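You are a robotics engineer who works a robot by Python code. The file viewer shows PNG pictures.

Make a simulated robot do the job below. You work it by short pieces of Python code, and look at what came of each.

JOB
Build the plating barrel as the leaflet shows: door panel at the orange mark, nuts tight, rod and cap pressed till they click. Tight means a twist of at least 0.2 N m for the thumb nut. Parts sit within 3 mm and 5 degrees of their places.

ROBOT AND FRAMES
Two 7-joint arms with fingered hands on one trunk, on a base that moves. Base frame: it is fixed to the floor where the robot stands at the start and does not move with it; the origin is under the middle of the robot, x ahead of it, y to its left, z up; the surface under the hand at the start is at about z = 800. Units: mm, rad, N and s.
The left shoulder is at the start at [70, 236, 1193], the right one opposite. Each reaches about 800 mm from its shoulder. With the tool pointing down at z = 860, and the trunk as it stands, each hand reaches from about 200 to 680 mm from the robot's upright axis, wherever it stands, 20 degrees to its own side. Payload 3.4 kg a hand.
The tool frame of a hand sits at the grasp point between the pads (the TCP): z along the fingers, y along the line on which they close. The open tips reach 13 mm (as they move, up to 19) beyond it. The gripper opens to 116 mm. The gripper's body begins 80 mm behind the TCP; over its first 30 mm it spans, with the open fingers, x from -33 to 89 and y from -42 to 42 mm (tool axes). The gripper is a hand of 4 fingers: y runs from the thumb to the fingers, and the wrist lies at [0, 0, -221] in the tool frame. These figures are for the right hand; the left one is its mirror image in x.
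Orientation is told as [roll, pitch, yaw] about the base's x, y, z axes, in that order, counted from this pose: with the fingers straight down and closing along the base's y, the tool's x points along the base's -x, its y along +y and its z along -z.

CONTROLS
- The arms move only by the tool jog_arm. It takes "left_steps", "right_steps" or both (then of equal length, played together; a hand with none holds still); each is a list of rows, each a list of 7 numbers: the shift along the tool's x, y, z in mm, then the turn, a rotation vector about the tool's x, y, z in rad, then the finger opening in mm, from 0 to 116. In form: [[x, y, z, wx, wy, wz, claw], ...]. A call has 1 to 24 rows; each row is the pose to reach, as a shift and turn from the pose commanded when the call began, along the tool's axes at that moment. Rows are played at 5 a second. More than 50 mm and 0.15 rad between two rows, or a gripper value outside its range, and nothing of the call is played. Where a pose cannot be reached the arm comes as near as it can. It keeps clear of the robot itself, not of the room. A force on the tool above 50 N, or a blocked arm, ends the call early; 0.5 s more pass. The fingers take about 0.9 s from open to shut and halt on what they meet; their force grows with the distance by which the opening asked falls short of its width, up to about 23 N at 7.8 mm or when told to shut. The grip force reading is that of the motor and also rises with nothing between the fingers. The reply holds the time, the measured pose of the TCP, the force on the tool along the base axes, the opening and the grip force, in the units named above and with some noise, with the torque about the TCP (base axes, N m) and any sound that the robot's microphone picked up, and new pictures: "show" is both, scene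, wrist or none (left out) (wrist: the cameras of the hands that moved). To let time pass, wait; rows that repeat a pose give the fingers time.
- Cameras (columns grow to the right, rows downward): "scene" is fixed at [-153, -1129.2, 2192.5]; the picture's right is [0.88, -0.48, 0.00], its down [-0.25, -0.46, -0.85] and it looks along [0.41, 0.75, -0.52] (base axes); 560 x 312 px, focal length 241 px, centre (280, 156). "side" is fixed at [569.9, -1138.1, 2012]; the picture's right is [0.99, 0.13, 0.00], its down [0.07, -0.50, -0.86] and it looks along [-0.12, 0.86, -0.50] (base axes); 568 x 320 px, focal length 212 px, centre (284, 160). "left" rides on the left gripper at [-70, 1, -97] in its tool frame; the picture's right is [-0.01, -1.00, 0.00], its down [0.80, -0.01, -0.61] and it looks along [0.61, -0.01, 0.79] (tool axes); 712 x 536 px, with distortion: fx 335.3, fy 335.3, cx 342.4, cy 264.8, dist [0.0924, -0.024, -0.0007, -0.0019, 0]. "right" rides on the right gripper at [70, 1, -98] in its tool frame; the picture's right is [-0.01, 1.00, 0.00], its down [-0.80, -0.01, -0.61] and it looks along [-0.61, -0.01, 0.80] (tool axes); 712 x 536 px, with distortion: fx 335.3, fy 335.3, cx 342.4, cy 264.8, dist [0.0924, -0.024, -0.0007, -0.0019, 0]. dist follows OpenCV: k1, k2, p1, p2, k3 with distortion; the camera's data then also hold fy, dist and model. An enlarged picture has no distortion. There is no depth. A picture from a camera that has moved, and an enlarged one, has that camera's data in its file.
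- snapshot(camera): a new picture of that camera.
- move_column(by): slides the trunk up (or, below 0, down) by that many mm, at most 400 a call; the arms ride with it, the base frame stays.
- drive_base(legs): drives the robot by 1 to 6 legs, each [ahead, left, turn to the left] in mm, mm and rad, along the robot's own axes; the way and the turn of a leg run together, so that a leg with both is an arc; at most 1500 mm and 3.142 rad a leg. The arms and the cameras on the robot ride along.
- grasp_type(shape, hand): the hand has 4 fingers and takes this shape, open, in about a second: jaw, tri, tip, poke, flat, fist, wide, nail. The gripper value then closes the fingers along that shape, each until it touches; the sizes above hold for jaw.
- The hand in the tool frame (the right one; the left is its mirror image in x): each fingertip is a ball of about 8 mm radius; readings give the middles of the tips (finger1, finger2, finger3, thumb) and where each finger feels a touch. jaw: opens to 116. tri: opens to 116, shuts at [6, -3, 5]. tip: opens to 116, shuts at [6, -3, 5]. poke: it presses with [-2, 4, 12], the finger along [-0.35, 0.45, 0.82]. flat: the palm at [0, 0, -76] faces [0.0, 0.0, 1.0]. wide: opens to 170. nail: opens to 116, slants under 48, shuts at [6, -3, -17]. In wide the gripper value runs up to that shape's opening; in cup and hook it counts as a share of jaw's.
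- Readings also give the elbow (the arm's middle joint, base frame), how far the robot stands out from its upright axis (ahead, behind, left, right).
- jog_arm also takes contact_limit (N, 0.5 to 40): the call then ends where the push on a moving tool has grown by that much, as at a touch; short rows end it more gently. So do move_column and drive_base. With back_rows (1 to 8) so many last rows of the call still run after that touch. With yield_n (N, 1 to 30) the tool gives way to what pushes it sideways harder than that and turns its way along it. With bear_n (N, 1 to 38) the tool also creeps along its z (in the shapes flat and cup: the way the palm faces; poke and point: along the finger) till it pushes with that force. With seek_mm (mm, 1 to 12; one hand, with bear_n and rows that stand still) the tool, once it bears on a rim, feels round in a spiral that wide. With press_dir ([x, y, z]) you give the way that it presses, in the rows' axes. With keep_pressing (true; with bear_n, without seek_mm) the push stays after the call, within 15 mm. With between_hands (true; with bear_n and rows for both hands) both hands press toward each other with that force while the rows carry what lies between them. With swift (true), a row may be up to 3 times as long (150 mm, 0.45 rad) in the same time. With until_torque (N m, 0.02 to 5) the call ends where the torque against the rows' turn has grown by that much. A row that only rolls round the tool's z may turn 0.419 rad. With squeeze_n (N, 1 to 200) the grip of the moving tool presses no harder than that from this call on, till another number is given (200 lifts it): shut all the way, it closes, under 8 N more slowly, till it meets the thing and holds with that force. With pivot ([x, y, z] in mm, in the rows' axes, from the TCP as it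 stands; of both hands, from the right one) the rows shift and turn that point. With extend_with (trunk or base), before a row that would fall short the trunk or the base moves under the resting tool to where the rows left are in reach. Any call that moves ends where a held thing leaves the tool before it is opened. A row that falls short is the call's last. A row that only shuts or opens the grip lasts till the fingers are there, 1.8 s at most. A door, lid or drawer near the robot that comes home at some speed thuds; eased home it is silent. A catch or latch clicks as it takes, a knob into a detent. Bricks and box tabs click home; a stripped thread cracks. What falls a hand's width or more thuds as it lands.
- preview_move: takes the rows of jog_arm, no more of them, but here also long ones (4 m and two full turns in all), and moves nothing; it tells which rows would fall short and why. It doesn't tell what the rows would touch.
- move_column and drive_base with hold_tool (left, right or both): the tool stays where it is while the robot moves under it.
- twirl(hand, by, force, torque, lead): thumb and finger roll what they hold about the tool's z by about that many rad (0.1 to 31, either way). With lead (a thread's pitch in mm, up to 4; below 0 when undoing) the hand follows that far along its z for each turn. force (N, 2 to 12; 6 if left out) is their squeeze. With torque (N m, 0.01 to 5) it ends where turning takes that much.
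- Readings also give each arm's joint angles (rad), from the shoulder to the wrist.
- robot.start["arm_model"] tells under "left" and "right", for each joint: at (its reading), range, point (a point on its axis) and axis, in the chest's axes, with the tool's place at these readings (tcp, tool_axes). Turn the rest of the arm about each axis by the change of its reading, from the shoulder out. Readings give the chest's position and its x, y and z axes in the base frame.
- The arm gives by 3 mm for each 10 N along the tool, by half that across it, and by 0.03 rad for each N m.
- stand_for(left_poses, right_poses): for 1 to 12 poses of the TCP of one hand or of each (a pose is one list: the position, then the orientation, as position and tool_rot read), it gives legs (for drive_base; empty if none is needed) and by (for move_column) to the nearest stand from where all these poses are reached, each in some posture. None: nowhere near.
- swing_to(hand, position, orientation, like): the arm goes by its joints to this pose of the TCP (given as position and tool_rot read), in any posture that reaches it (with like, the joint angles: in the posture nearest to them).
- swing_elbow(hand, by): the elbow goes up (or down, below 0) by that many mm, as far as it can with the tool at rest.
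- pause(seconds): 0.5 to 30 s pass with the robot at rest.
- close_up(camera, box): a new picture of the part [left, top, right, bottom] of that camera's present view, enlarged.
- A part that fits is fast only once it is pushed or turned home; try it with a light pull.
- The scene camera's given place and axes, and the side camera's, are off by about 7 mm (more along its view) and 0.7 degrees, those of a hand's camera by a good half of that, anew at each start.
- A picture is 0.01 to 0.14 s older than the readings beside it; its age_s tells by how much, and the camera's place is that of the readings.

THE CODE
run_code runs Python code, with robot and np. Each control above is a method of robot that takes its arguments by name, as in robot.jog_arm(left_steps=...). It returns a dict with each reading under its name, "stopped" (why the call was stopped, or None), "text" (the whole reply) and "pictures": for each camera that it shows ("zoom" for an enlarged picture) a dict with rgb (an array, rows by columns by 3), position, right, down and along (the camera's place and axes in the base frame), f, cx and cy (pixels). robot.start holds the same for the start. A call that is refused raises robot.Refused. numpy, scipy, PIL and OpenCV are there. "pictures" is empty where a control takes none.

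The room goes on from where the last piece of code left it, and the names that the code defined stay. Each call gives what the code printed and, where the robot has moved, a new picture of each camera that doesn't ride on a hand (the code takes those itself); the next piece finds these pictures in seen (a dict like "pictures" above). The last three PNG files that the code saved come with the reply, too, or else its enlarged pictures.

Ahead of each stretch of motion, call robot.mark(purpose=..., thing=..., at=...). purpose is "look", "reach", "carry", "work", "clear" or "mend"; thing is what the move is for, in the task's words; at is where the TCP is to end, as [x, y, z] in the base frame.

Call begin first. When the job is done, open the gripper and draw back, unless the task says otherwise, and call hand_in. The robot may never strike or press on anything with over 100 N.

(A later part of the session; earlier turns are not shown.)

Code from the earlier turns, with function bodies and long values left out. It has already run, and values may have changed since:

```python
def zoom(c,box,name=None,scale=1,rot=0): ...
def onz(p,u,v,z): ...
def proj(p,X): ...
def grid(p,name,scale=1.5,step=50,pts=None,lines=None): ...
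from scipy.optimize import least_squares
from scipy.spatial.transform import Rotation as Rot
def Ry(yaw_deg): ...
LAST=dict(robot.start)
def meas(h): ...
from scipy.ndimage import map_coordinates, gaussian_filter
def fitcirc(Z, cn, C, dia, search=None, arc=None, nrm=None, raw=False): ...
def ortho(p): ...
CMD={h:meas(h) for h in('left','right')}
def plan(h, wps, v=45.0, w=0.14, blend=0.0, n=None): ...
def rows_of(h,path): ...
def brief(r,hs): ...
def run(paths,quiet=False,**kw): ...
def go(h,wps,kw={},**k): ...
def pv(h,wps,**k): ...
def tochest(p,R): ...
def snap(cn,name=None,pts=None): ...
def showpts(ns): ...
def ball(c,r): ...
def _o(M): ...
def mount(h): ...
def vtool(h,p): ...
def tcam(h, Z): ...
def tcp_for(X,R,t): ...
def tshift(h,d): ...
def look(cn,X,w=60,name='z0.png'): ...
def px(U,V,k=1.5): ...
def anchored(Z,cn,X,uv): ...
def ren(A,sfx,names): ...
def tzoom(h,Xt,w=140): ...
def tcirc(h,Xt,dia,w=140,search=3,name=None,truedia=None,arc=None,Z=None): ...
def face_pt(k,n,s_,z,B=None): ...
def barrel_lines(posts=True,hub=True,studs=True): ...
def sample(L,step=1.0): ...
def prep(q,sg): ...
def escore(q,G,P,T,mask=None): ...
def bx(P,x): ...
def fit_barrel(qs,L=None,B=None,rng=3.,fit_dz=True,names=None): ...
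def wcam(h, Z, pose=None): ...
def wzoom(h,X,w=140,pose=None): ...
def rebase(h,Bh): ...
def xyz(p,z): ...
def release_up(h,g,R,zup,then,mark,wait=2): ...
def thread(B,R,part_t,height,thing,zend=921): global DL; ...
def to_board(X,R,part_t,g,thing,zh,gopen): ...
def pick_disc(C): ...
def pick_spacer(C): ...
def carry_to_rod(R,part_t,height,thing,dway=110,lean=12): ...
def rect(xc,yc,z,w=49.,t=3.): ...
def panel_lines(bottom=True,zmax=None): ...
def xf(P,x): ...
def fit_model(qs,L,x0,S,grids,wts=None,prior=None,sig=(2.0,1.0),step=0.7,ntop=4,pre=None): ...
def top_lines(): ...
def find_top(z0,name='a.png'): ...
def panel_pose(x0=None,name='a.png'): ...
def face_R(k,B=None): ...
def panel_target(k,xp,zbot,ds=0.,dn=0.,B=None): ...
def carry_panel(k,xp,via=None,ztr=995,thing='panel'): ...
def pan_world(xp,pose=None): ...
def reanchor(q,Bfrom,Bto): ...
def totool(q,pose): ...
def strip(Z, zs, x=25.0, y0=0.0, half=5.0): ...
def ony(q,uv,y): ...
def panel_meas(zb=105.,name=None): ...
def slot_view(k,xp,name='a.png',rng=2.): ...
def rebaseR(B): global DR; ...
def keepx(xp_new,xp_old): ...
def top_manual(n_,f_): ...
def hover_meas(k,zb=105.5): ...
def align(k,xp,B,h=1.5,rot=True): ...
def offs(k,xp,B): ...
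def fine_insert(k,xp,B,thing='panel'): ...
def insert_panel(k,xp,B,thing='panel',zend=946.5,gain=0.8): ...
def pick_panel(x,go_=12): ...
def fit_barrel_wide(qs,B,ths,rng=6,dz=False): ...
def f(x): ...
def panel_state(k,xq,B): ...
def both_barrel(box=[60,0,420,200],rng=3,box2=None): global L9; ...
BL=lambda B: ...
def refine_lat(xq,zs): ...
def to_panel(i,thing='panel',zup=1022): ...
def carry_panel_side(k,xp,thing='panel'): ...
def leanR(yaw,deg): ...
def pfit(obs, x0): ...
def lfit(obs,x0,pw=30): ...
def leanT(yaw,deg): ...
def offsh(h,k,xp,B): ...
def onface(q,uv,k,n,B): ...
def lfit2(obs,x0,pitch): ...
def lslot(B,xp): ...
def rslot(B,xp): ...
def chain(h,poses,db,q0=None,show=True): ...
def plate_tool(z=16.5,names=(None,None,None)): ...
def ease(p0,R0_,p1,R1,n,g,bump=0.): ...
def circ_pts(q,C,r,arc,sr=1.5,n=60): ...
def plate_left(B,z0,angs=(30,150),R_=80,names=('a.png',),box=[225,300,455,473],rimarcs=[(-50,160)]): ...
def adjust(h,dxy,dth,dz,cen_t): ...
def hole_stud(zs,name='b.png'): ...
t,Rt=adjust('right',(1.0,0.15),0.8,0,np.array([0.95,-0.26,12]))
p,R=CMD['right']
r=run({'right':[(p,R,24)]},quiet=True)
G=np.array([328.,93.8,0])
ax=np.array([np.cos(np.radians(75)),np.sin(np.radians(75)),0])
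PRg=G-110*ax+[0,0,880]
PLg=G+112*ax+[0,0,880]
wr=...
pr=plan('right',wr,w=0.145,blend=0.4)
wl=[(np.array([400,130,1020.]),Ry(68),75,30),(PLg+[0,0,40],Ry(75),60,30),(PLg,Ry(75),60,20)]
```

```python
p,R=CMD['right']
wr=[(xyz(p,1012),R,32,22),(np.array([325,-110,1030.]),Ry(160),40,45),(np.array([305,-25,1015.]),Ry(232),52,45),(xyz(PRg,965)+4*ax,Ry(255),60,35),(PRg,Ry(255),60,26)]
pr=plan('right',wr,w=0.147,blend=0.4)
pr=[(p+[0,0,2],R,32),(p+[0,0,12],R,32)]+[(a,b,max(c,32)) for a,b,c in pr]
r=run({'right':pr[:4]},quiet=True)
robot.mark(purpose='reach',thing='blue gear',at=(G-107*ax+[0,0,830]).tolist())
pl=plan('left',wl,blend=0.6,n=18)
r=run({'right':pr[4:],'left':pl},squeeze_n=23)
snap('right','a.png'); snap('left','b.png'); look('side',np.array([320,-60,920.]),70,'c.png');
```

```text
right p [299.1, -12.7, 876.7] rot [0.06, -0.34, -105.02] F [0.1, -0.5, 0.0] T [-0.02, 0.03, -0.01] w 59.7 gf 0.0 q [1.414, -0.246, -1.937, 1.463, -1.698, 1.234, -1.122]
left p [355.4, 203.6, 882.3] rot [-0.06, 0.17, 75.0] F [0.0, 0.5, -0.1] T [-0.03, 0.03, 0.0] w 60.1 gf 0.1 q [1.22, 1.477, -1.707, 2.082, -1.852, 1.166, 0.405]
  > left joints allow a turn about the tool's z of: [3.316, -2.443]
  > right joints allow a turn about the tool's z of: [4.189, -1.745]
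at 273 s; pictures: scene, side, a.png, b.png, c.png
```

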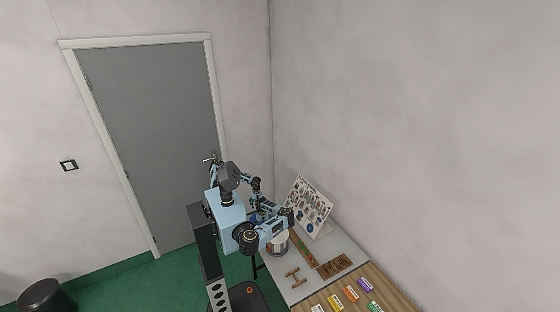

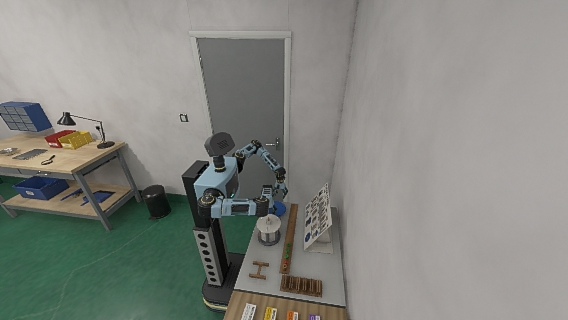

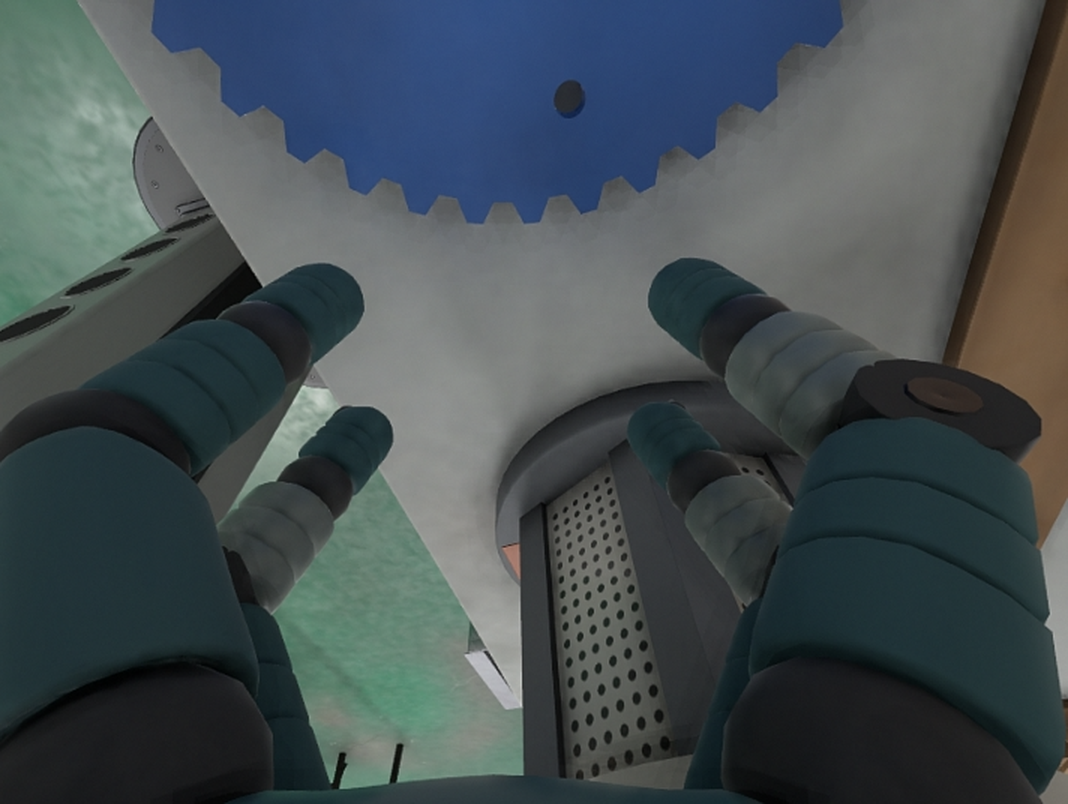

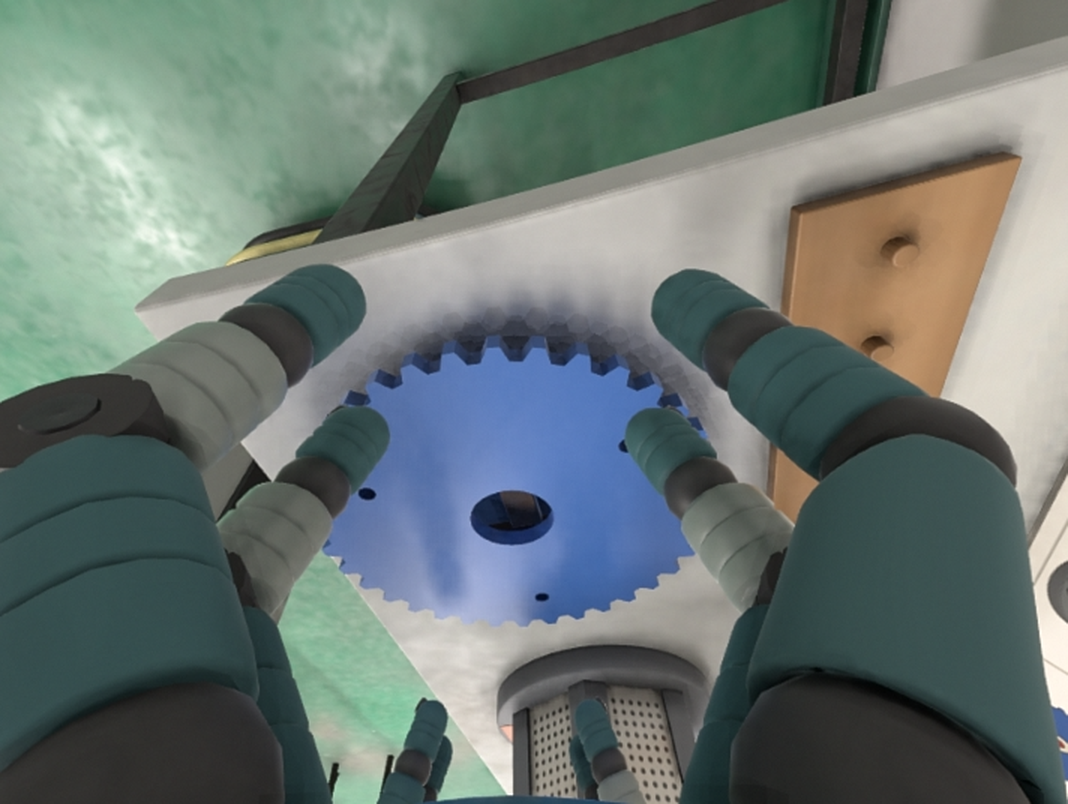

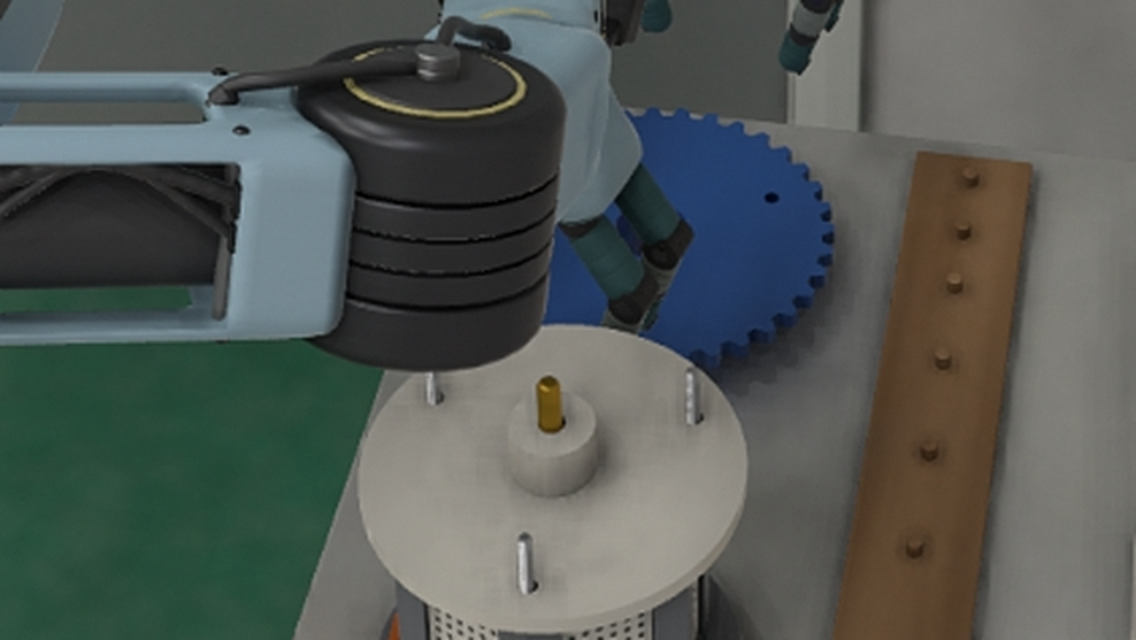

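```python
import cv2
def gear_r(a):   # a in degrees from a tooth's middle
    d=np.abs((a+5)%10-5); return np.interp(d,[0,1.7,3.5,5],[90,90,84,84])
GA=np.array([k*10+o for k in range(37) for o in (-3.5,-1.7,1.7,3.5)]); GL=np.c_[gear_r(GA)*np.cos(np.radians(GA)),gear_r(GA)*np.sin(np.radians(GA)),0*GA]
from scipy.spatial import cKDTree
GD=sample([GL],0.1)[0]; GT=cKDTree(GD[:,:2])
def blue_contour(Z):
    im=Z['rgb'].astype(float); b=gaussian_filter((im[...,2]-im[...,0])/(im.sum(2)+30),0.7); m=(b>0.5*np.median(b[b>0.12])).astype(np.uint8)
    cs=cv2.findContours(m,cv2.RETR_EXTERNAL,cv2.CHAIN_APPROX_NONE)[0]; c=max(cs,key=len)[:,0].astype(float); H,W=m.shape
    return c[(c[:,0]>2)&(c[:,0]<W-3)&(c[:,1]>2)&(c[:,1]<H-3)]
def gear_right(x0,name='a.png',box=[90,0,590,200]):
    Z=tcam('right',zoom('right',box)); c=blue_contour(Z)[::3]
    def res(x):
        P=np.array([onz(Z,u,v,x[2]) for u,v in c])[:,:2]-x[:2]; a=-x[3]; P=P@np.array([[np.cos(a),np.sin(a)],[-np.sin(a),np.cos(a)]]); return GT.query(P)[0]
    s=least_squares(res,x0,loss='soft_l1',f_scale=.3,x_scale=[1,1,1,.01],diff_step=None); x=s.x
    grid(Z,name,1.5,0,lines=[xf(GL,np.r_[x[:3],0,0,x[3]])]); print('gear in right tool',x[:3],'tooth at %.2f'%np.degrees(x[3]),'res %.2f'%np.median(s.fun)); return x
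p,R=CMD['right']; g0=R.T@(np.array([328,93.8,831.5])-p); print(g0)
q=tcam('right',snap('right')); hr=tcirc('right',onz(q,*px(569,99),46),7.5,w=70,search=1.5); print(hr)
a0=np.arctan2(hr[0][1]-g0[1],hr[0][0]-g0[0]); print(np.degrees(a0))
gr=gear_right(np.r_[g0[:2],46,a0])
q=tcam('left',snap('left')); zl=50.5
hc=tcirc('left',onz(q,*px(512,517),zl),37.5,w=90,search=3,name='b.png'); print(hc)
for uv in [(367,494),(542,597)]: print(tcirc('left',onz(q,*px(*uv),zl),7.5,w=60,search=1.5))
look('scene',np.array([310,-60,950.]),70,'c.png');
```

```text
[110.    0.   48.5]
(array([48.62, 16.  , 46.  ]), array([48.97, 15.72, 43.1 ]), np.float64(7.66), np.float64(0.02))
165.38708945130819
gear in right tool [110.49  -0.44  44.29] tooth at 165.31 res 0.19
(array([109.2 ,  -2.41,  50.5 ]), array([111.84,  -2.45,  52.66]), np.float64(36.95), np.float64(0.05))
(array([92.63, 58.39, 50.5 ]), array([93.72, 58.78, 51.49]), np.float64(7.45), np.float64(0.0))
(array([169.65, -18.3 ,  50.5 ]), array([172.51, -18.53,  52.25]), np.float64(7.41), np.float64(0.0))
at 273 s; pictures: a.png, b.png, c.png
```

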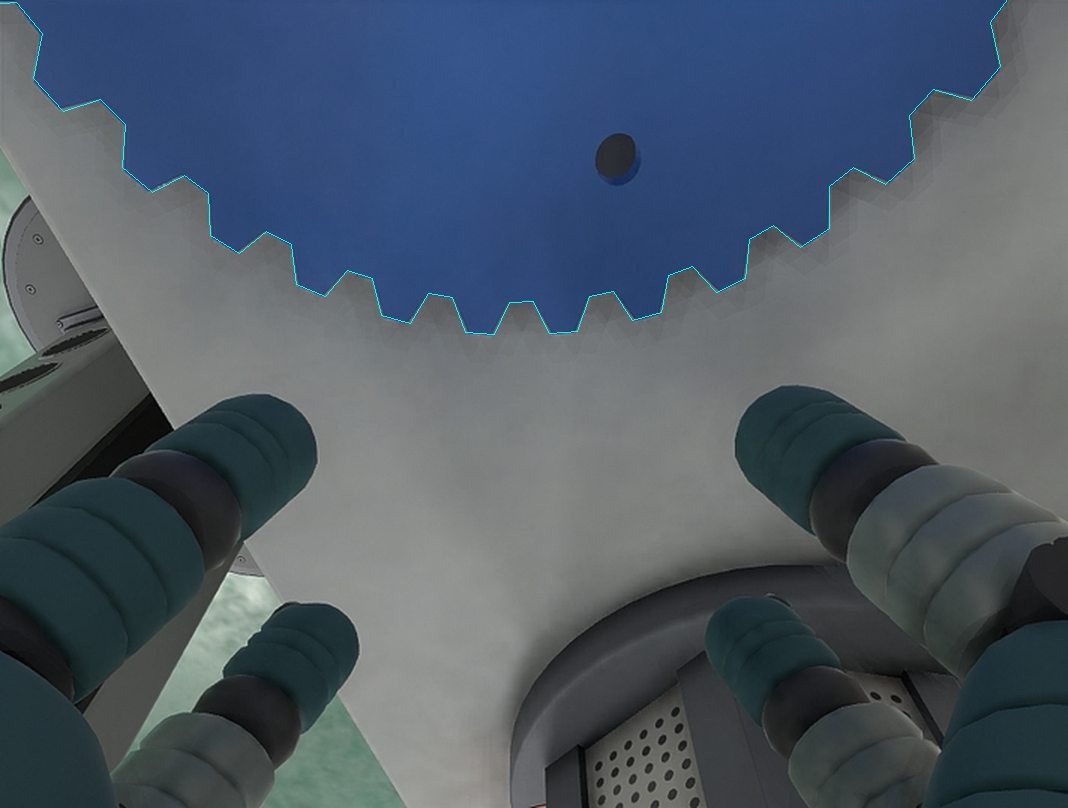

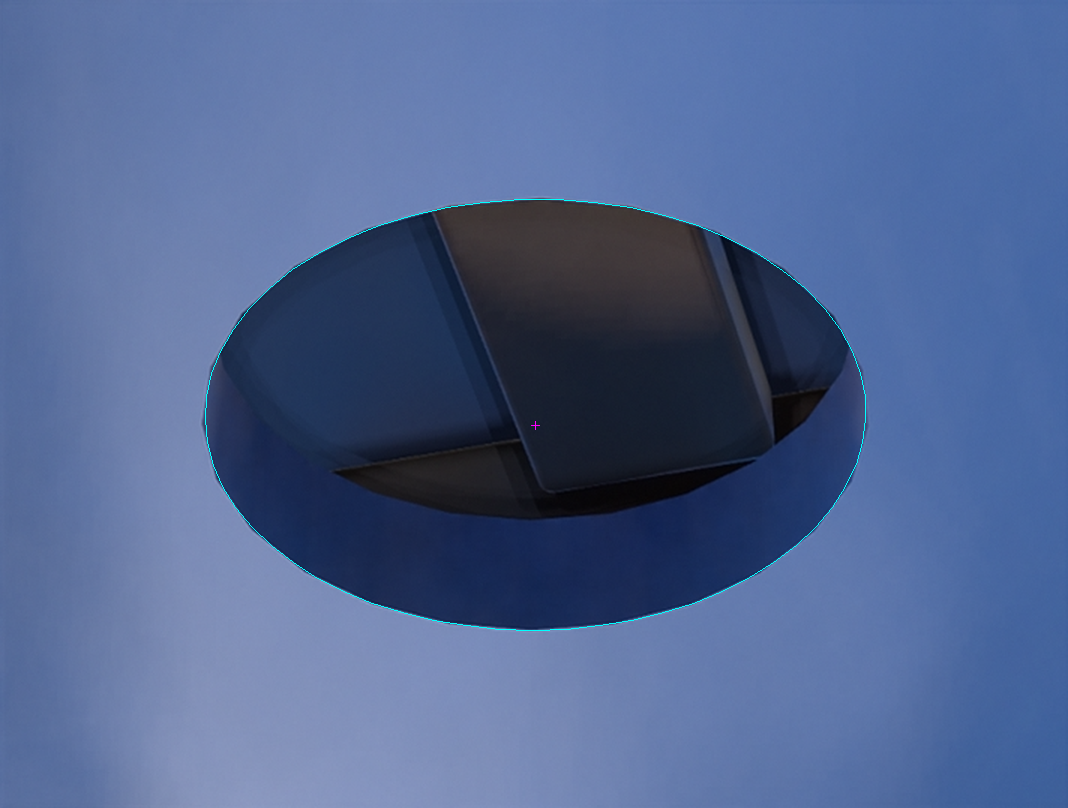

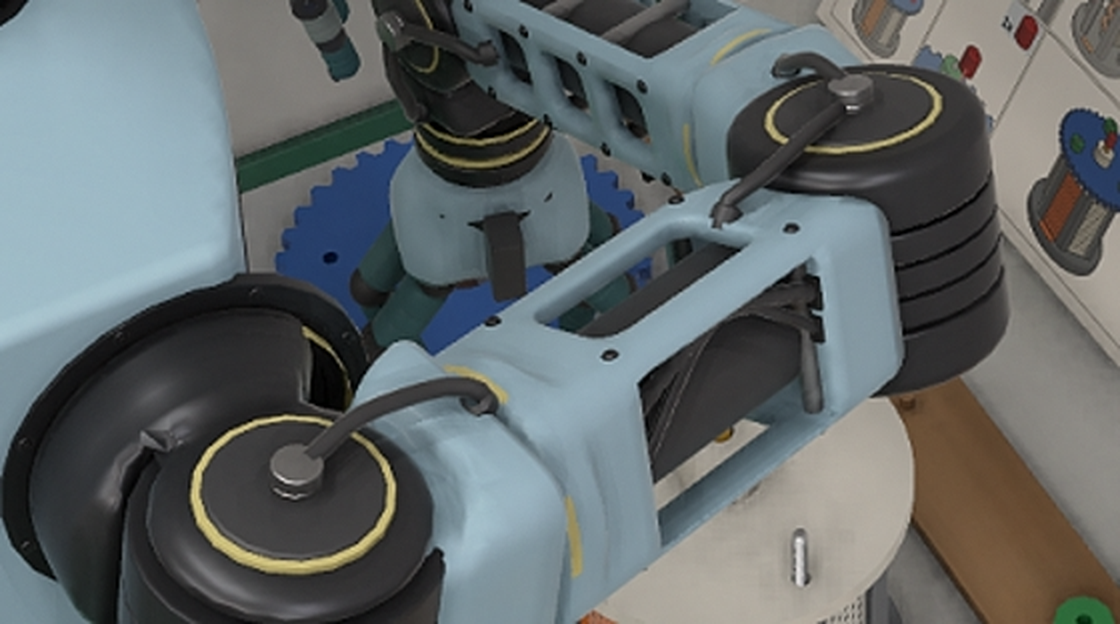

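```python
p,R=meas('right'); Zs_=look('scene',p+R@np.array([-40,0,-100]),30,'c.png')
ln=[p+np.array([[x,-12,z],[x,12,z]])@R.T for x,z in [(-33,-80),(-33,-110),(-62,-135),(-62,-100)]]
grid(Zs_,'c.png',2,0,lines=ln,pts=np.array([p+R@np.array([19,38,5]),p+R@np.array([19,-38,5]),p+R@np.array([0,0,-166]),p+R@np.array([0,0,-221])]))
```

```text
at 273 s; pictures: c.png
```

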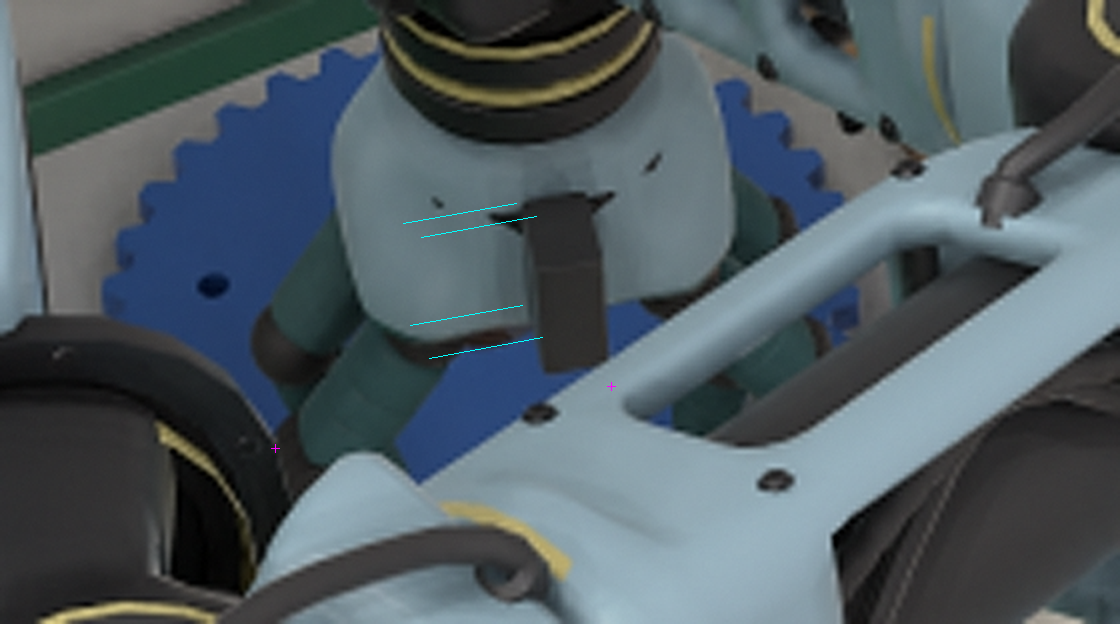

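```python
dR=Rot.from_rotvec([0,0,np.radians(0.3)]).as_matrix()
tR=tshift('right',[110.5-112.3,-0.7,45.9]); RR=CMD['right'][1]@dR
tL=tshift('left',[111.3-112.3,-2.35,53.2]); RL_=CMD['left'][1]@dR
pR=CMD['right'][0]; pL=CMD['left'][0]
r=run({'right':[(xyz(tR,pR[2]+(tR[2]-pR[2])*u),RR,48) for u in (.35,.7,.92,1)],'left':[(xyz(tL,pL[2]+(tL[2]-pL[2])*u),RL_,48) for u in (.35,.7,.92,1)]})
print(r['left_fingertips'],r['right_fingertips'])
snap('right','a.png'); snap('left','b.png');
```

```text
right p [299.2, -14.4, 831.2] rot [0.06, -0.34, -104.97] F [0.0, -0.2, -0.3] T [-0.02, 0.0, 0.0] w 48.1 gf 0.2 q [1.318, -0.278, -2.025, 1.365, -1.751, 1.159, -1.143]
left p [357.8, 202.6, 828.0] rot [-0.06, 0.29, 75.0] F [0.1, -0.2, 0.3] T [-0.02, 0.0, 0.02] w 47.0 gf 0.1 q [1.157, 1.363, -1.798, 1.944, -1.918, 1.023, 0.428]
  > left joints allow a turn about the tool's z of: [3.316, -2.443]
  > right joints allow a turn about the tool's z of: [4.363, -1.745]
[[-18.9, 32.2, 5.8], [19.0, 31.5, 5.5], [18.8, -32.5, 5.1], [-18.0, -31.9, 4.3]] [[19.3, 32.0, 5.3], [-19.0, 32.1, 4.0], [-19.6, -31.7, 4.3], [18.5, -32.0, 5.1]]
at 275 s; pictures: scene, side, a.png, b.png
```

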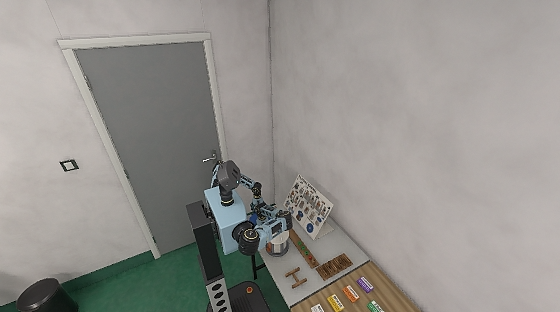

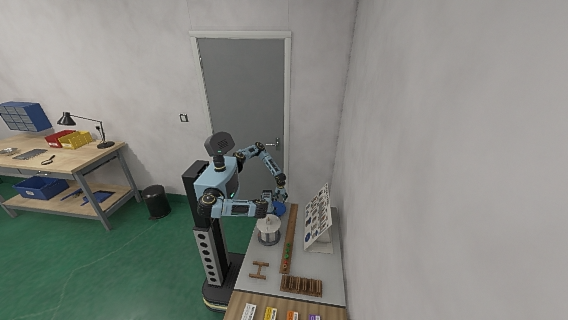

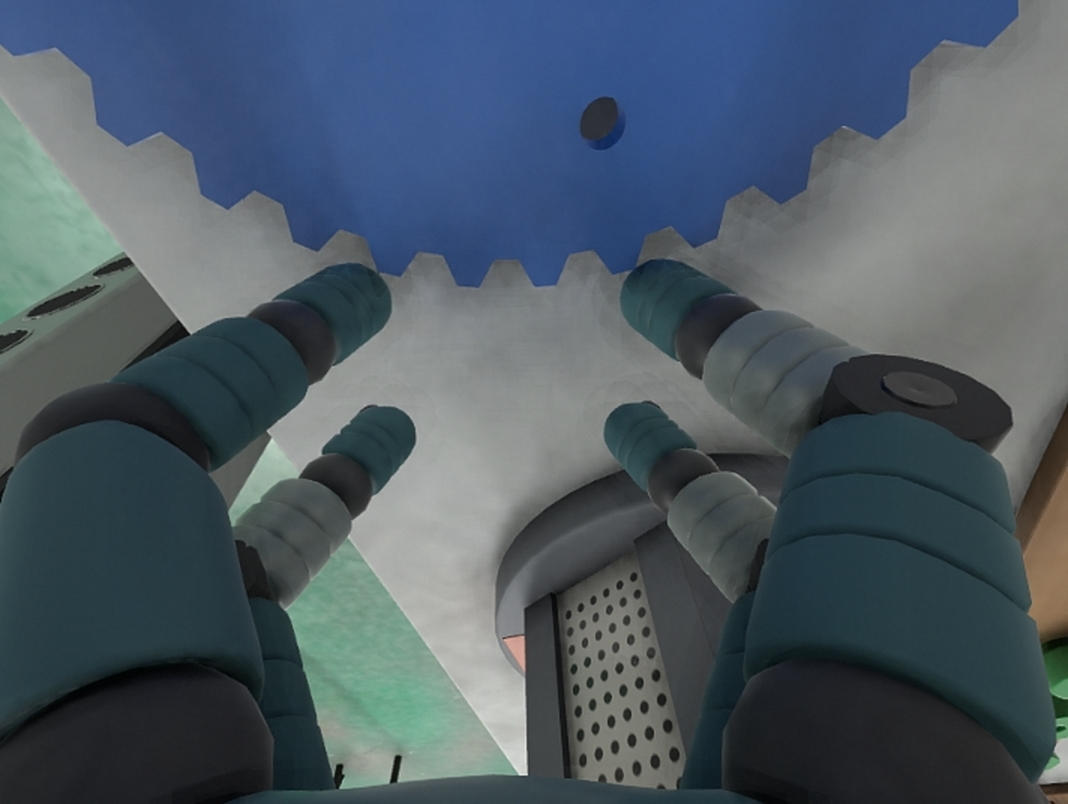

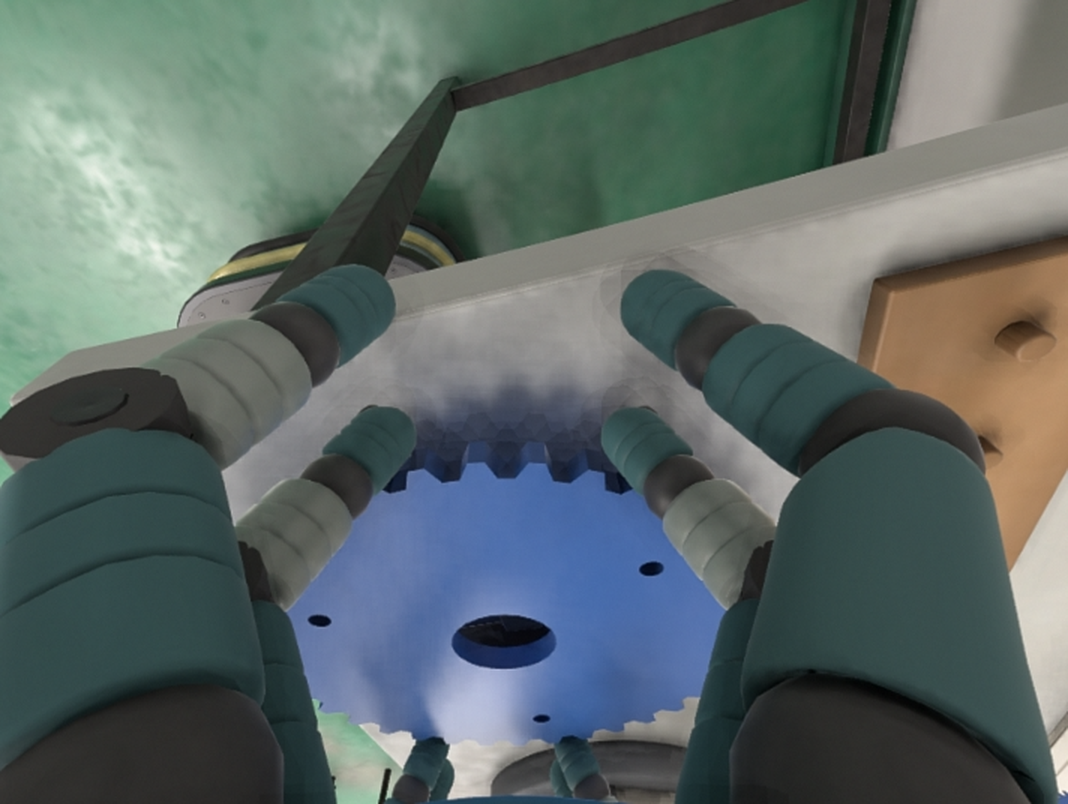

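```python
def gear_left(x0,name=None,search=2.5):
    # holes at 30,150,270 deg of the gear; x=(centre,angle of the far hole,tilts)
    def H(x):
        Rm_=Rot.from_rotvec([x[4],x[5],0]).as_matrix(); return [x[:3]+Rm_@(63.5*np.array([np.cos(x[3]+a),np.sin(x[3]+a),0])) for a in np.radians([0,120,240])]+[x[:3]]
    ob_=[]
    for X,d in zip(H(x0),(7.5,7.5,7.5,37.4)):
        Z=tzoom('left',X,60 if d<10 else 110); uv,C,dd,e=fitcirc(Z,'left',X,d,search,raw=True); ob_.append((Z,uv,e))
    s=least_squares(lambda x:np.r_[np.concatenate([(proj(Z,X)[0]-uv)*335/Z['f']*10 for (Z,uv,e),X in zip(ob_,H(x))]),x[4:]*20],x0); x=s.x
    print('gear in left tool',x[:3],'far hole at %.2f'%np.degrees(x[3]),'tilt',np.degrees(x[4:]),'res',np.round(np.abs(s.fun[:8]).max(),2),[round(float(o[2]),2) for o in ob_]); return x
gl=gear_left(np.array([112.3,0,-1,np.radians(-15),0,0]),search=3.5)
gr=gear_right(np.array([112.3,0.3,-1.5,np.radians(165)]),box=[0,0,712,215])
```

```text
gear in left tool [111.86   0.7   -2.35] far hole at -14.67 tilt [ 0.03 -0.29] res 0.27 [0.0, 0.01, 0.01, 0.05]
gear in right tool [112.29   1.07  -1.2 ] tooth at 165.45 res 0.29
at 275 s; pictures: a.png
```

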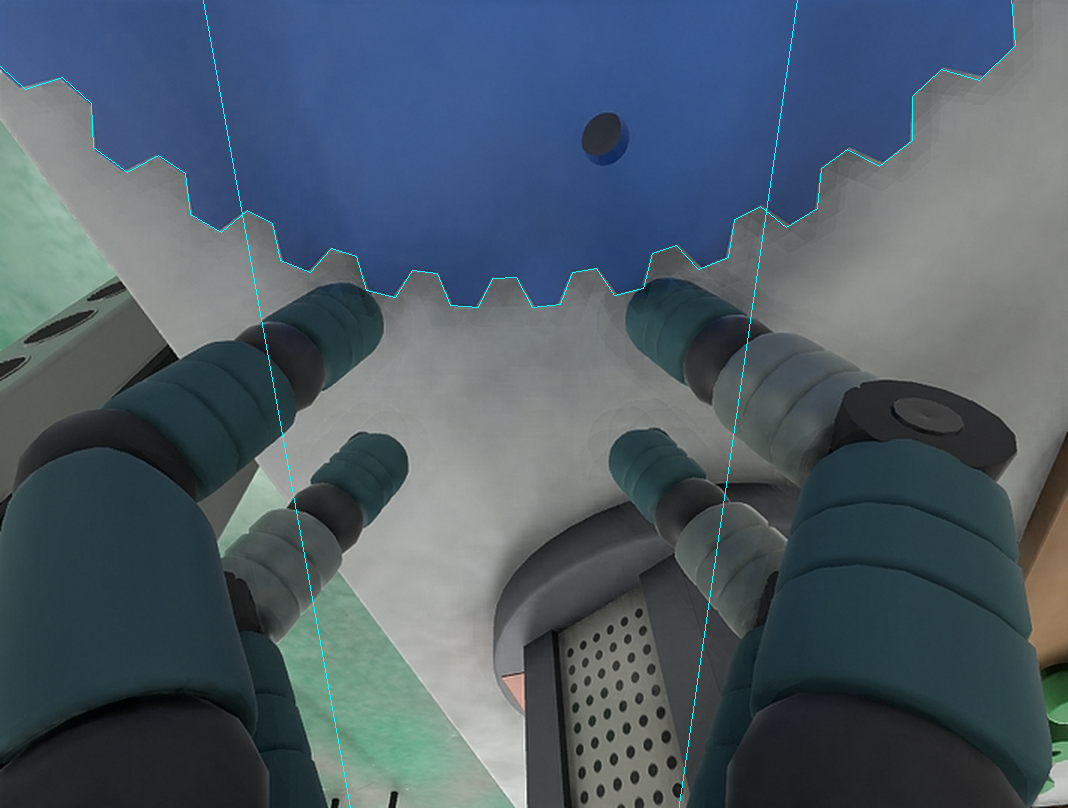

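```python
pR,RR=CMD['right']; pL,RL_=CMD['left']
robot.mark(purpose='reach',thing='blue gear',at=tshift('right',[5,0,0]).tolist())
r=run({'right':[(pR,RR,48)]*7,'left':[(pL+[0,0,1.5],RL_,48)]*7},bear_n=10,between_hands=True)
print(r['left_fingertips'],r['right_fingertips'])
gl=gear_left(gl+[-5,0,1.5,0,0,0],search=3.5)
gr=gear_right(gr+[-5,0,0,0],box=[0,0,712,215]); snap('left','b.png');
```

```text
right p [301.1, -6.1, 829.7] rot [0.23, -0.74, -105.25] F [-1.9, -10.7, 1.6] T [-0.02, 0.03, -0.12] w 48.6 gf 0.1 q [1.307, -0.305, -2.019, 1.316, -1.74, 1.168, -1.162]
left p [356.8, 196.1, 831.0] rot [-0.06, 0.06, 75.0] F [2.2, 9.7, 0.2] T [0.01, 0.0, -0.05] w 47.3 gf 0.1 q [1.154, 1.36, -1.794, 1.965, -1.937, 1.033, 0.459]
  > left_mean force: [1.12, 5.76, 0.06]
  > left_touch: [-, [24.0, 30.5, 5.0], [24.1, -30.0, 4.9], -]
  > right_mean force: [-1.44, -5.93, 0.34]
  > right_touch: [[24.6, 31.3, 3.5], -, -, [23.8, -31.1, 4.1]]
  > left joints allow a turn about the tool's z of: [3.491, -2.443]
  > right joints allow a turn about the tool's z of: [4.363, -1.745]
[[-18.9, 32.2, 5.8], [18.5, 31.7, 5.4], [18.8, -32.5, 5.1], [-18.0, -31.9, 4.3]] [[19.3, 32.0, 5.3], [-19.0, 32.1, 4.0], [-19.6, -31.7, 4.3], [17.1, -32.5, 5.5]]
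gear in left tool [104.69   0.17  -1.57] far hole at -15.32 tilt [-0.03 -0.02] res 0.48 [0.0, 0.0, 0.0, 0.05]
gear in right tool [105.89   0.5   -2.08] tooth at 164.36 res 0.39
at 276 s; pictures: scene, side, a.png, b.png
```

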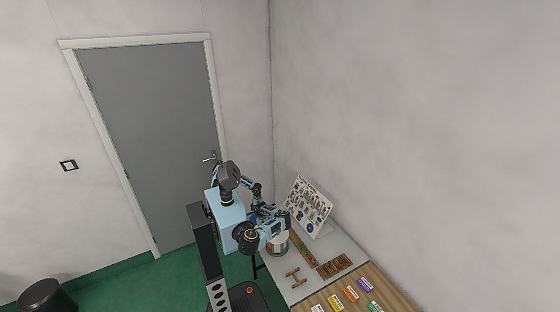

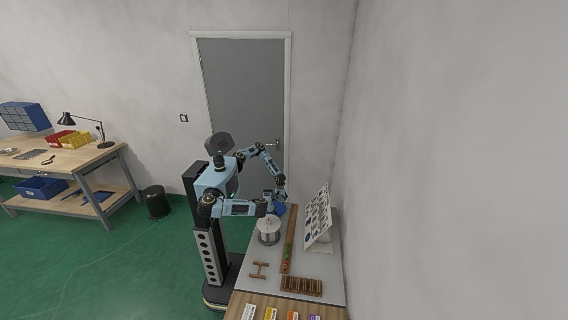

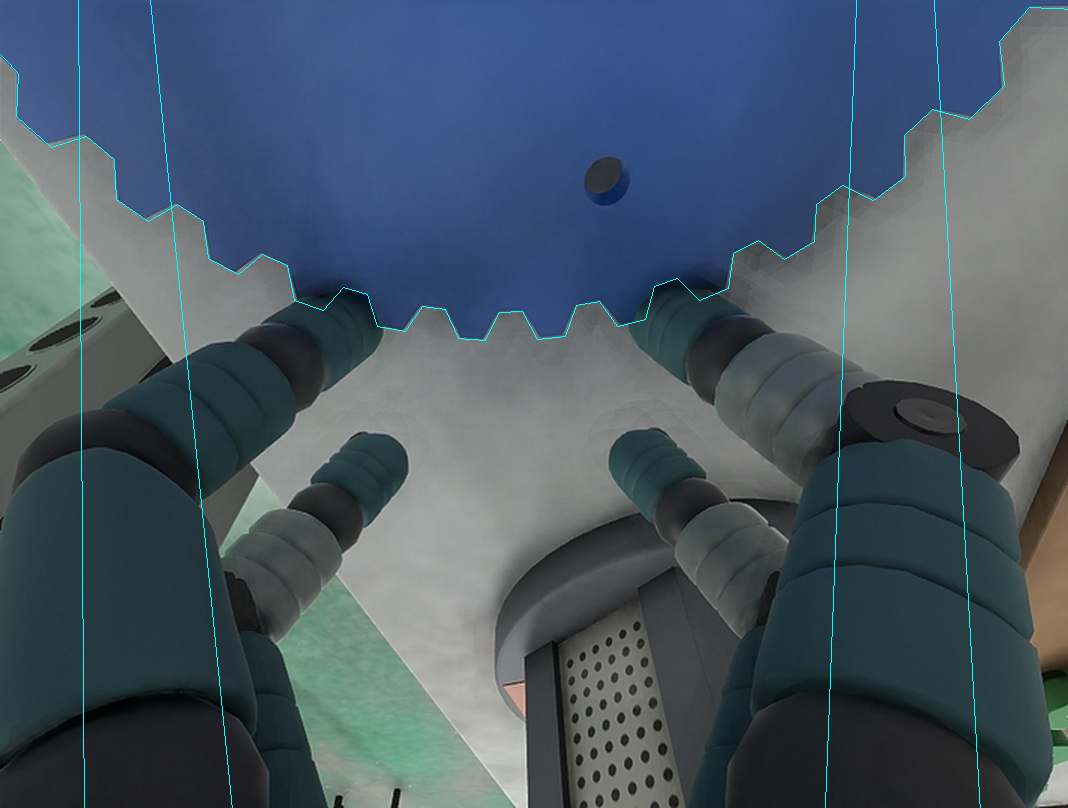

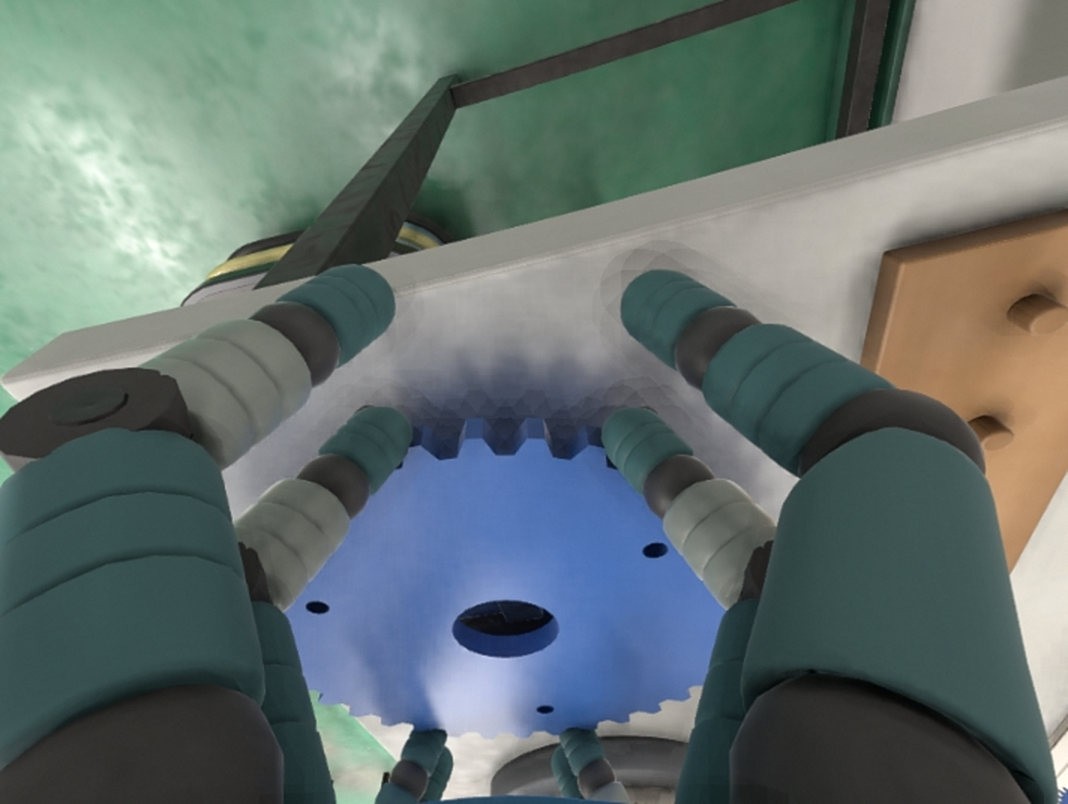

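```python
def both(moves,g=48):
    # moves: list of (shift xyz, turn deg) of the gear about its centre, from now
    pR,RR=CMD['right']; pL,RL_=CMD['left']; C=(pR+pL)/2; out={'right':[],'left':[]}
    for d,a in moves:
        Rz=Rot.from_euler('z',a,degrees=True).as_matrix()
        out['right'].append((C+d+Rz@(pR-C),Rz@RR,g)); out['left'].append((C+d+Rz@(pL-C),Rz@RL_,g))
    return out
robot.mark(purpose='carry',thing='blue gear',at=[307,-260,944])
r=run(both([(np.array([0,0,z]),0) for z in (0.5,3,8,15,22,25)]),bear_n=14,between_hands=True)
gl=gear_left(gl); gr=gear_right(gr,box=[0,0,712,215],name=None or 'a.png')
```

```text
right p [301.3, -8.0, 855.0] rot [0.17, -0.86, -105.08] F [-3.2, -13.3, -0.5] T [-0.1, 0.04, -0.01] w 47.3 gf 0.1 q [1.36, -0.286, -1.977, 1.375, -1.714, 1.208, -1.148]
left p [356.1, 196.0, 854.1] rot [-0.11, -0.23, 75.0] F [3.1, 13.5, -0.4] T [0.09, -0.03, -0.08] w 47.8 gf 0.1 q [1.185, 1.405, -1.761, 2.026, -1.915, 1.096, 0.454]
  > left_touch: [-, [23.7, 30.5, 3.8], [23.6, -31.5, 4.1], -]
  > right_touch: [[23.6, 32.2, 3.6], -, -, [23.7, -30.8, 4.3]]
  > left joints allow a turn about the tool's z of: [3.491, -2.443]
  > right joints allow a turn about the tool's z of: [4.363, -1.745]
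gear in left tool [104.33  -0.27  -1.64] far hole at -15.28 tilt [ 0.1  -0.04] res 0.35 [0.0, 0.0, 0.0, 0.05]
gear in right tool [105.9    0.95  -1.67] tooth at 164.53 res 0.37
at 278 s; pictures: scene, side, a.png
```

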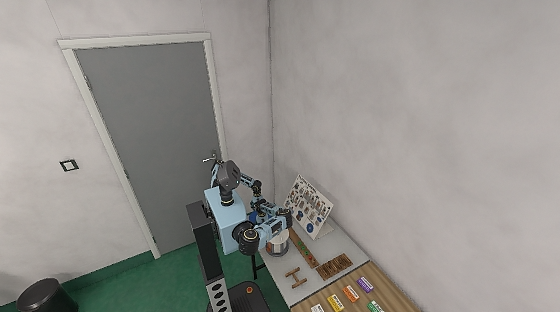

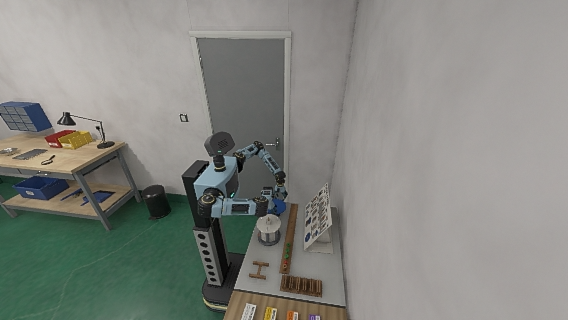

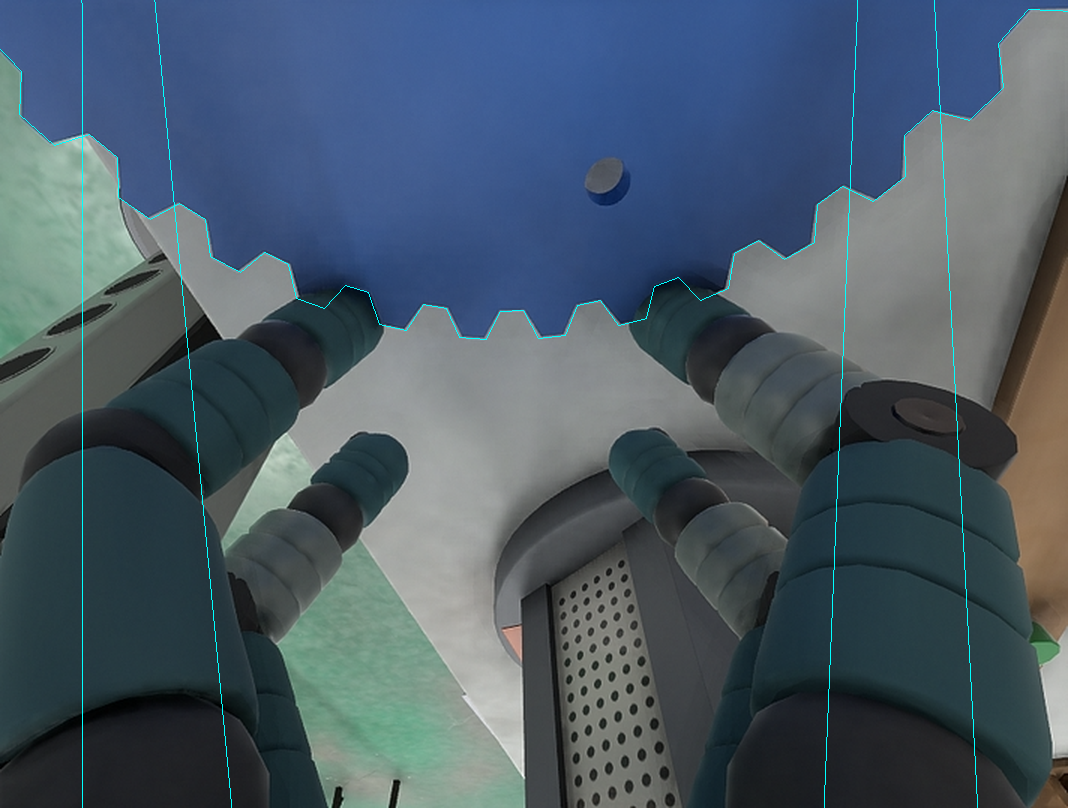

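```python
zs=[4,13,27,45,65,85,105,124,140,151,157]
r=run(both([(np.array([0.,-max(0,z-120)*0.25,z]),0) for z in zs]),bear_n=14,between_hands=True)
gl=gear_left(gl); gr=gear_right(gr,box=[0,0,712,215],name='a.png'); snap('right','b.png'); snap('left','c.png');
```

```text
right p [299.8, -17.5, 1011.1] rot [0.23, -0.69, -105.25] F [-3.4, -13.4, -1.5] T [-0.08, 0.0, -0.03] w 48.4 gf 0.1 q [1.632, -0.169, -1.681, 1.621, -1.517, 1.459, -1.094]
left p [357.1, 187.4, 1011.3] rot [-0.11, -0.23, 75.0] F [2.8, 13.5, -1.7] T [0.09, 0.03, -0.07] w 47.8 gf 0.0 q [1.396, 1.559, -1.475, 2.246, -1.628, 1.511, 0.428]
  > left_touch: [-, [23.7, 31.0, 3.8], [24.4, -30.5, 3.7], -]
  > right_touch: [[24.1, 30.1, 3.9], -, -, [24.0, -31.3, 3.4]]
  > left joints allow a turn about the tool's z of: [3.316, -2.443]
  > right joints allow a turn about the tool's z of: [4.189, -1.745]
gear in left tool [104.24  -0.23  -1.26] far hole at -15.24 tilt [-0.37 -0.05] res 1.28 [0.01, 0.0, 0.0, 0.08]
gear in right tool [105.77   0.48  -1.99] tooth at 164.41 res 0.41
at 281 s; pictures: scene, side, a.png, b.png, c.png
```

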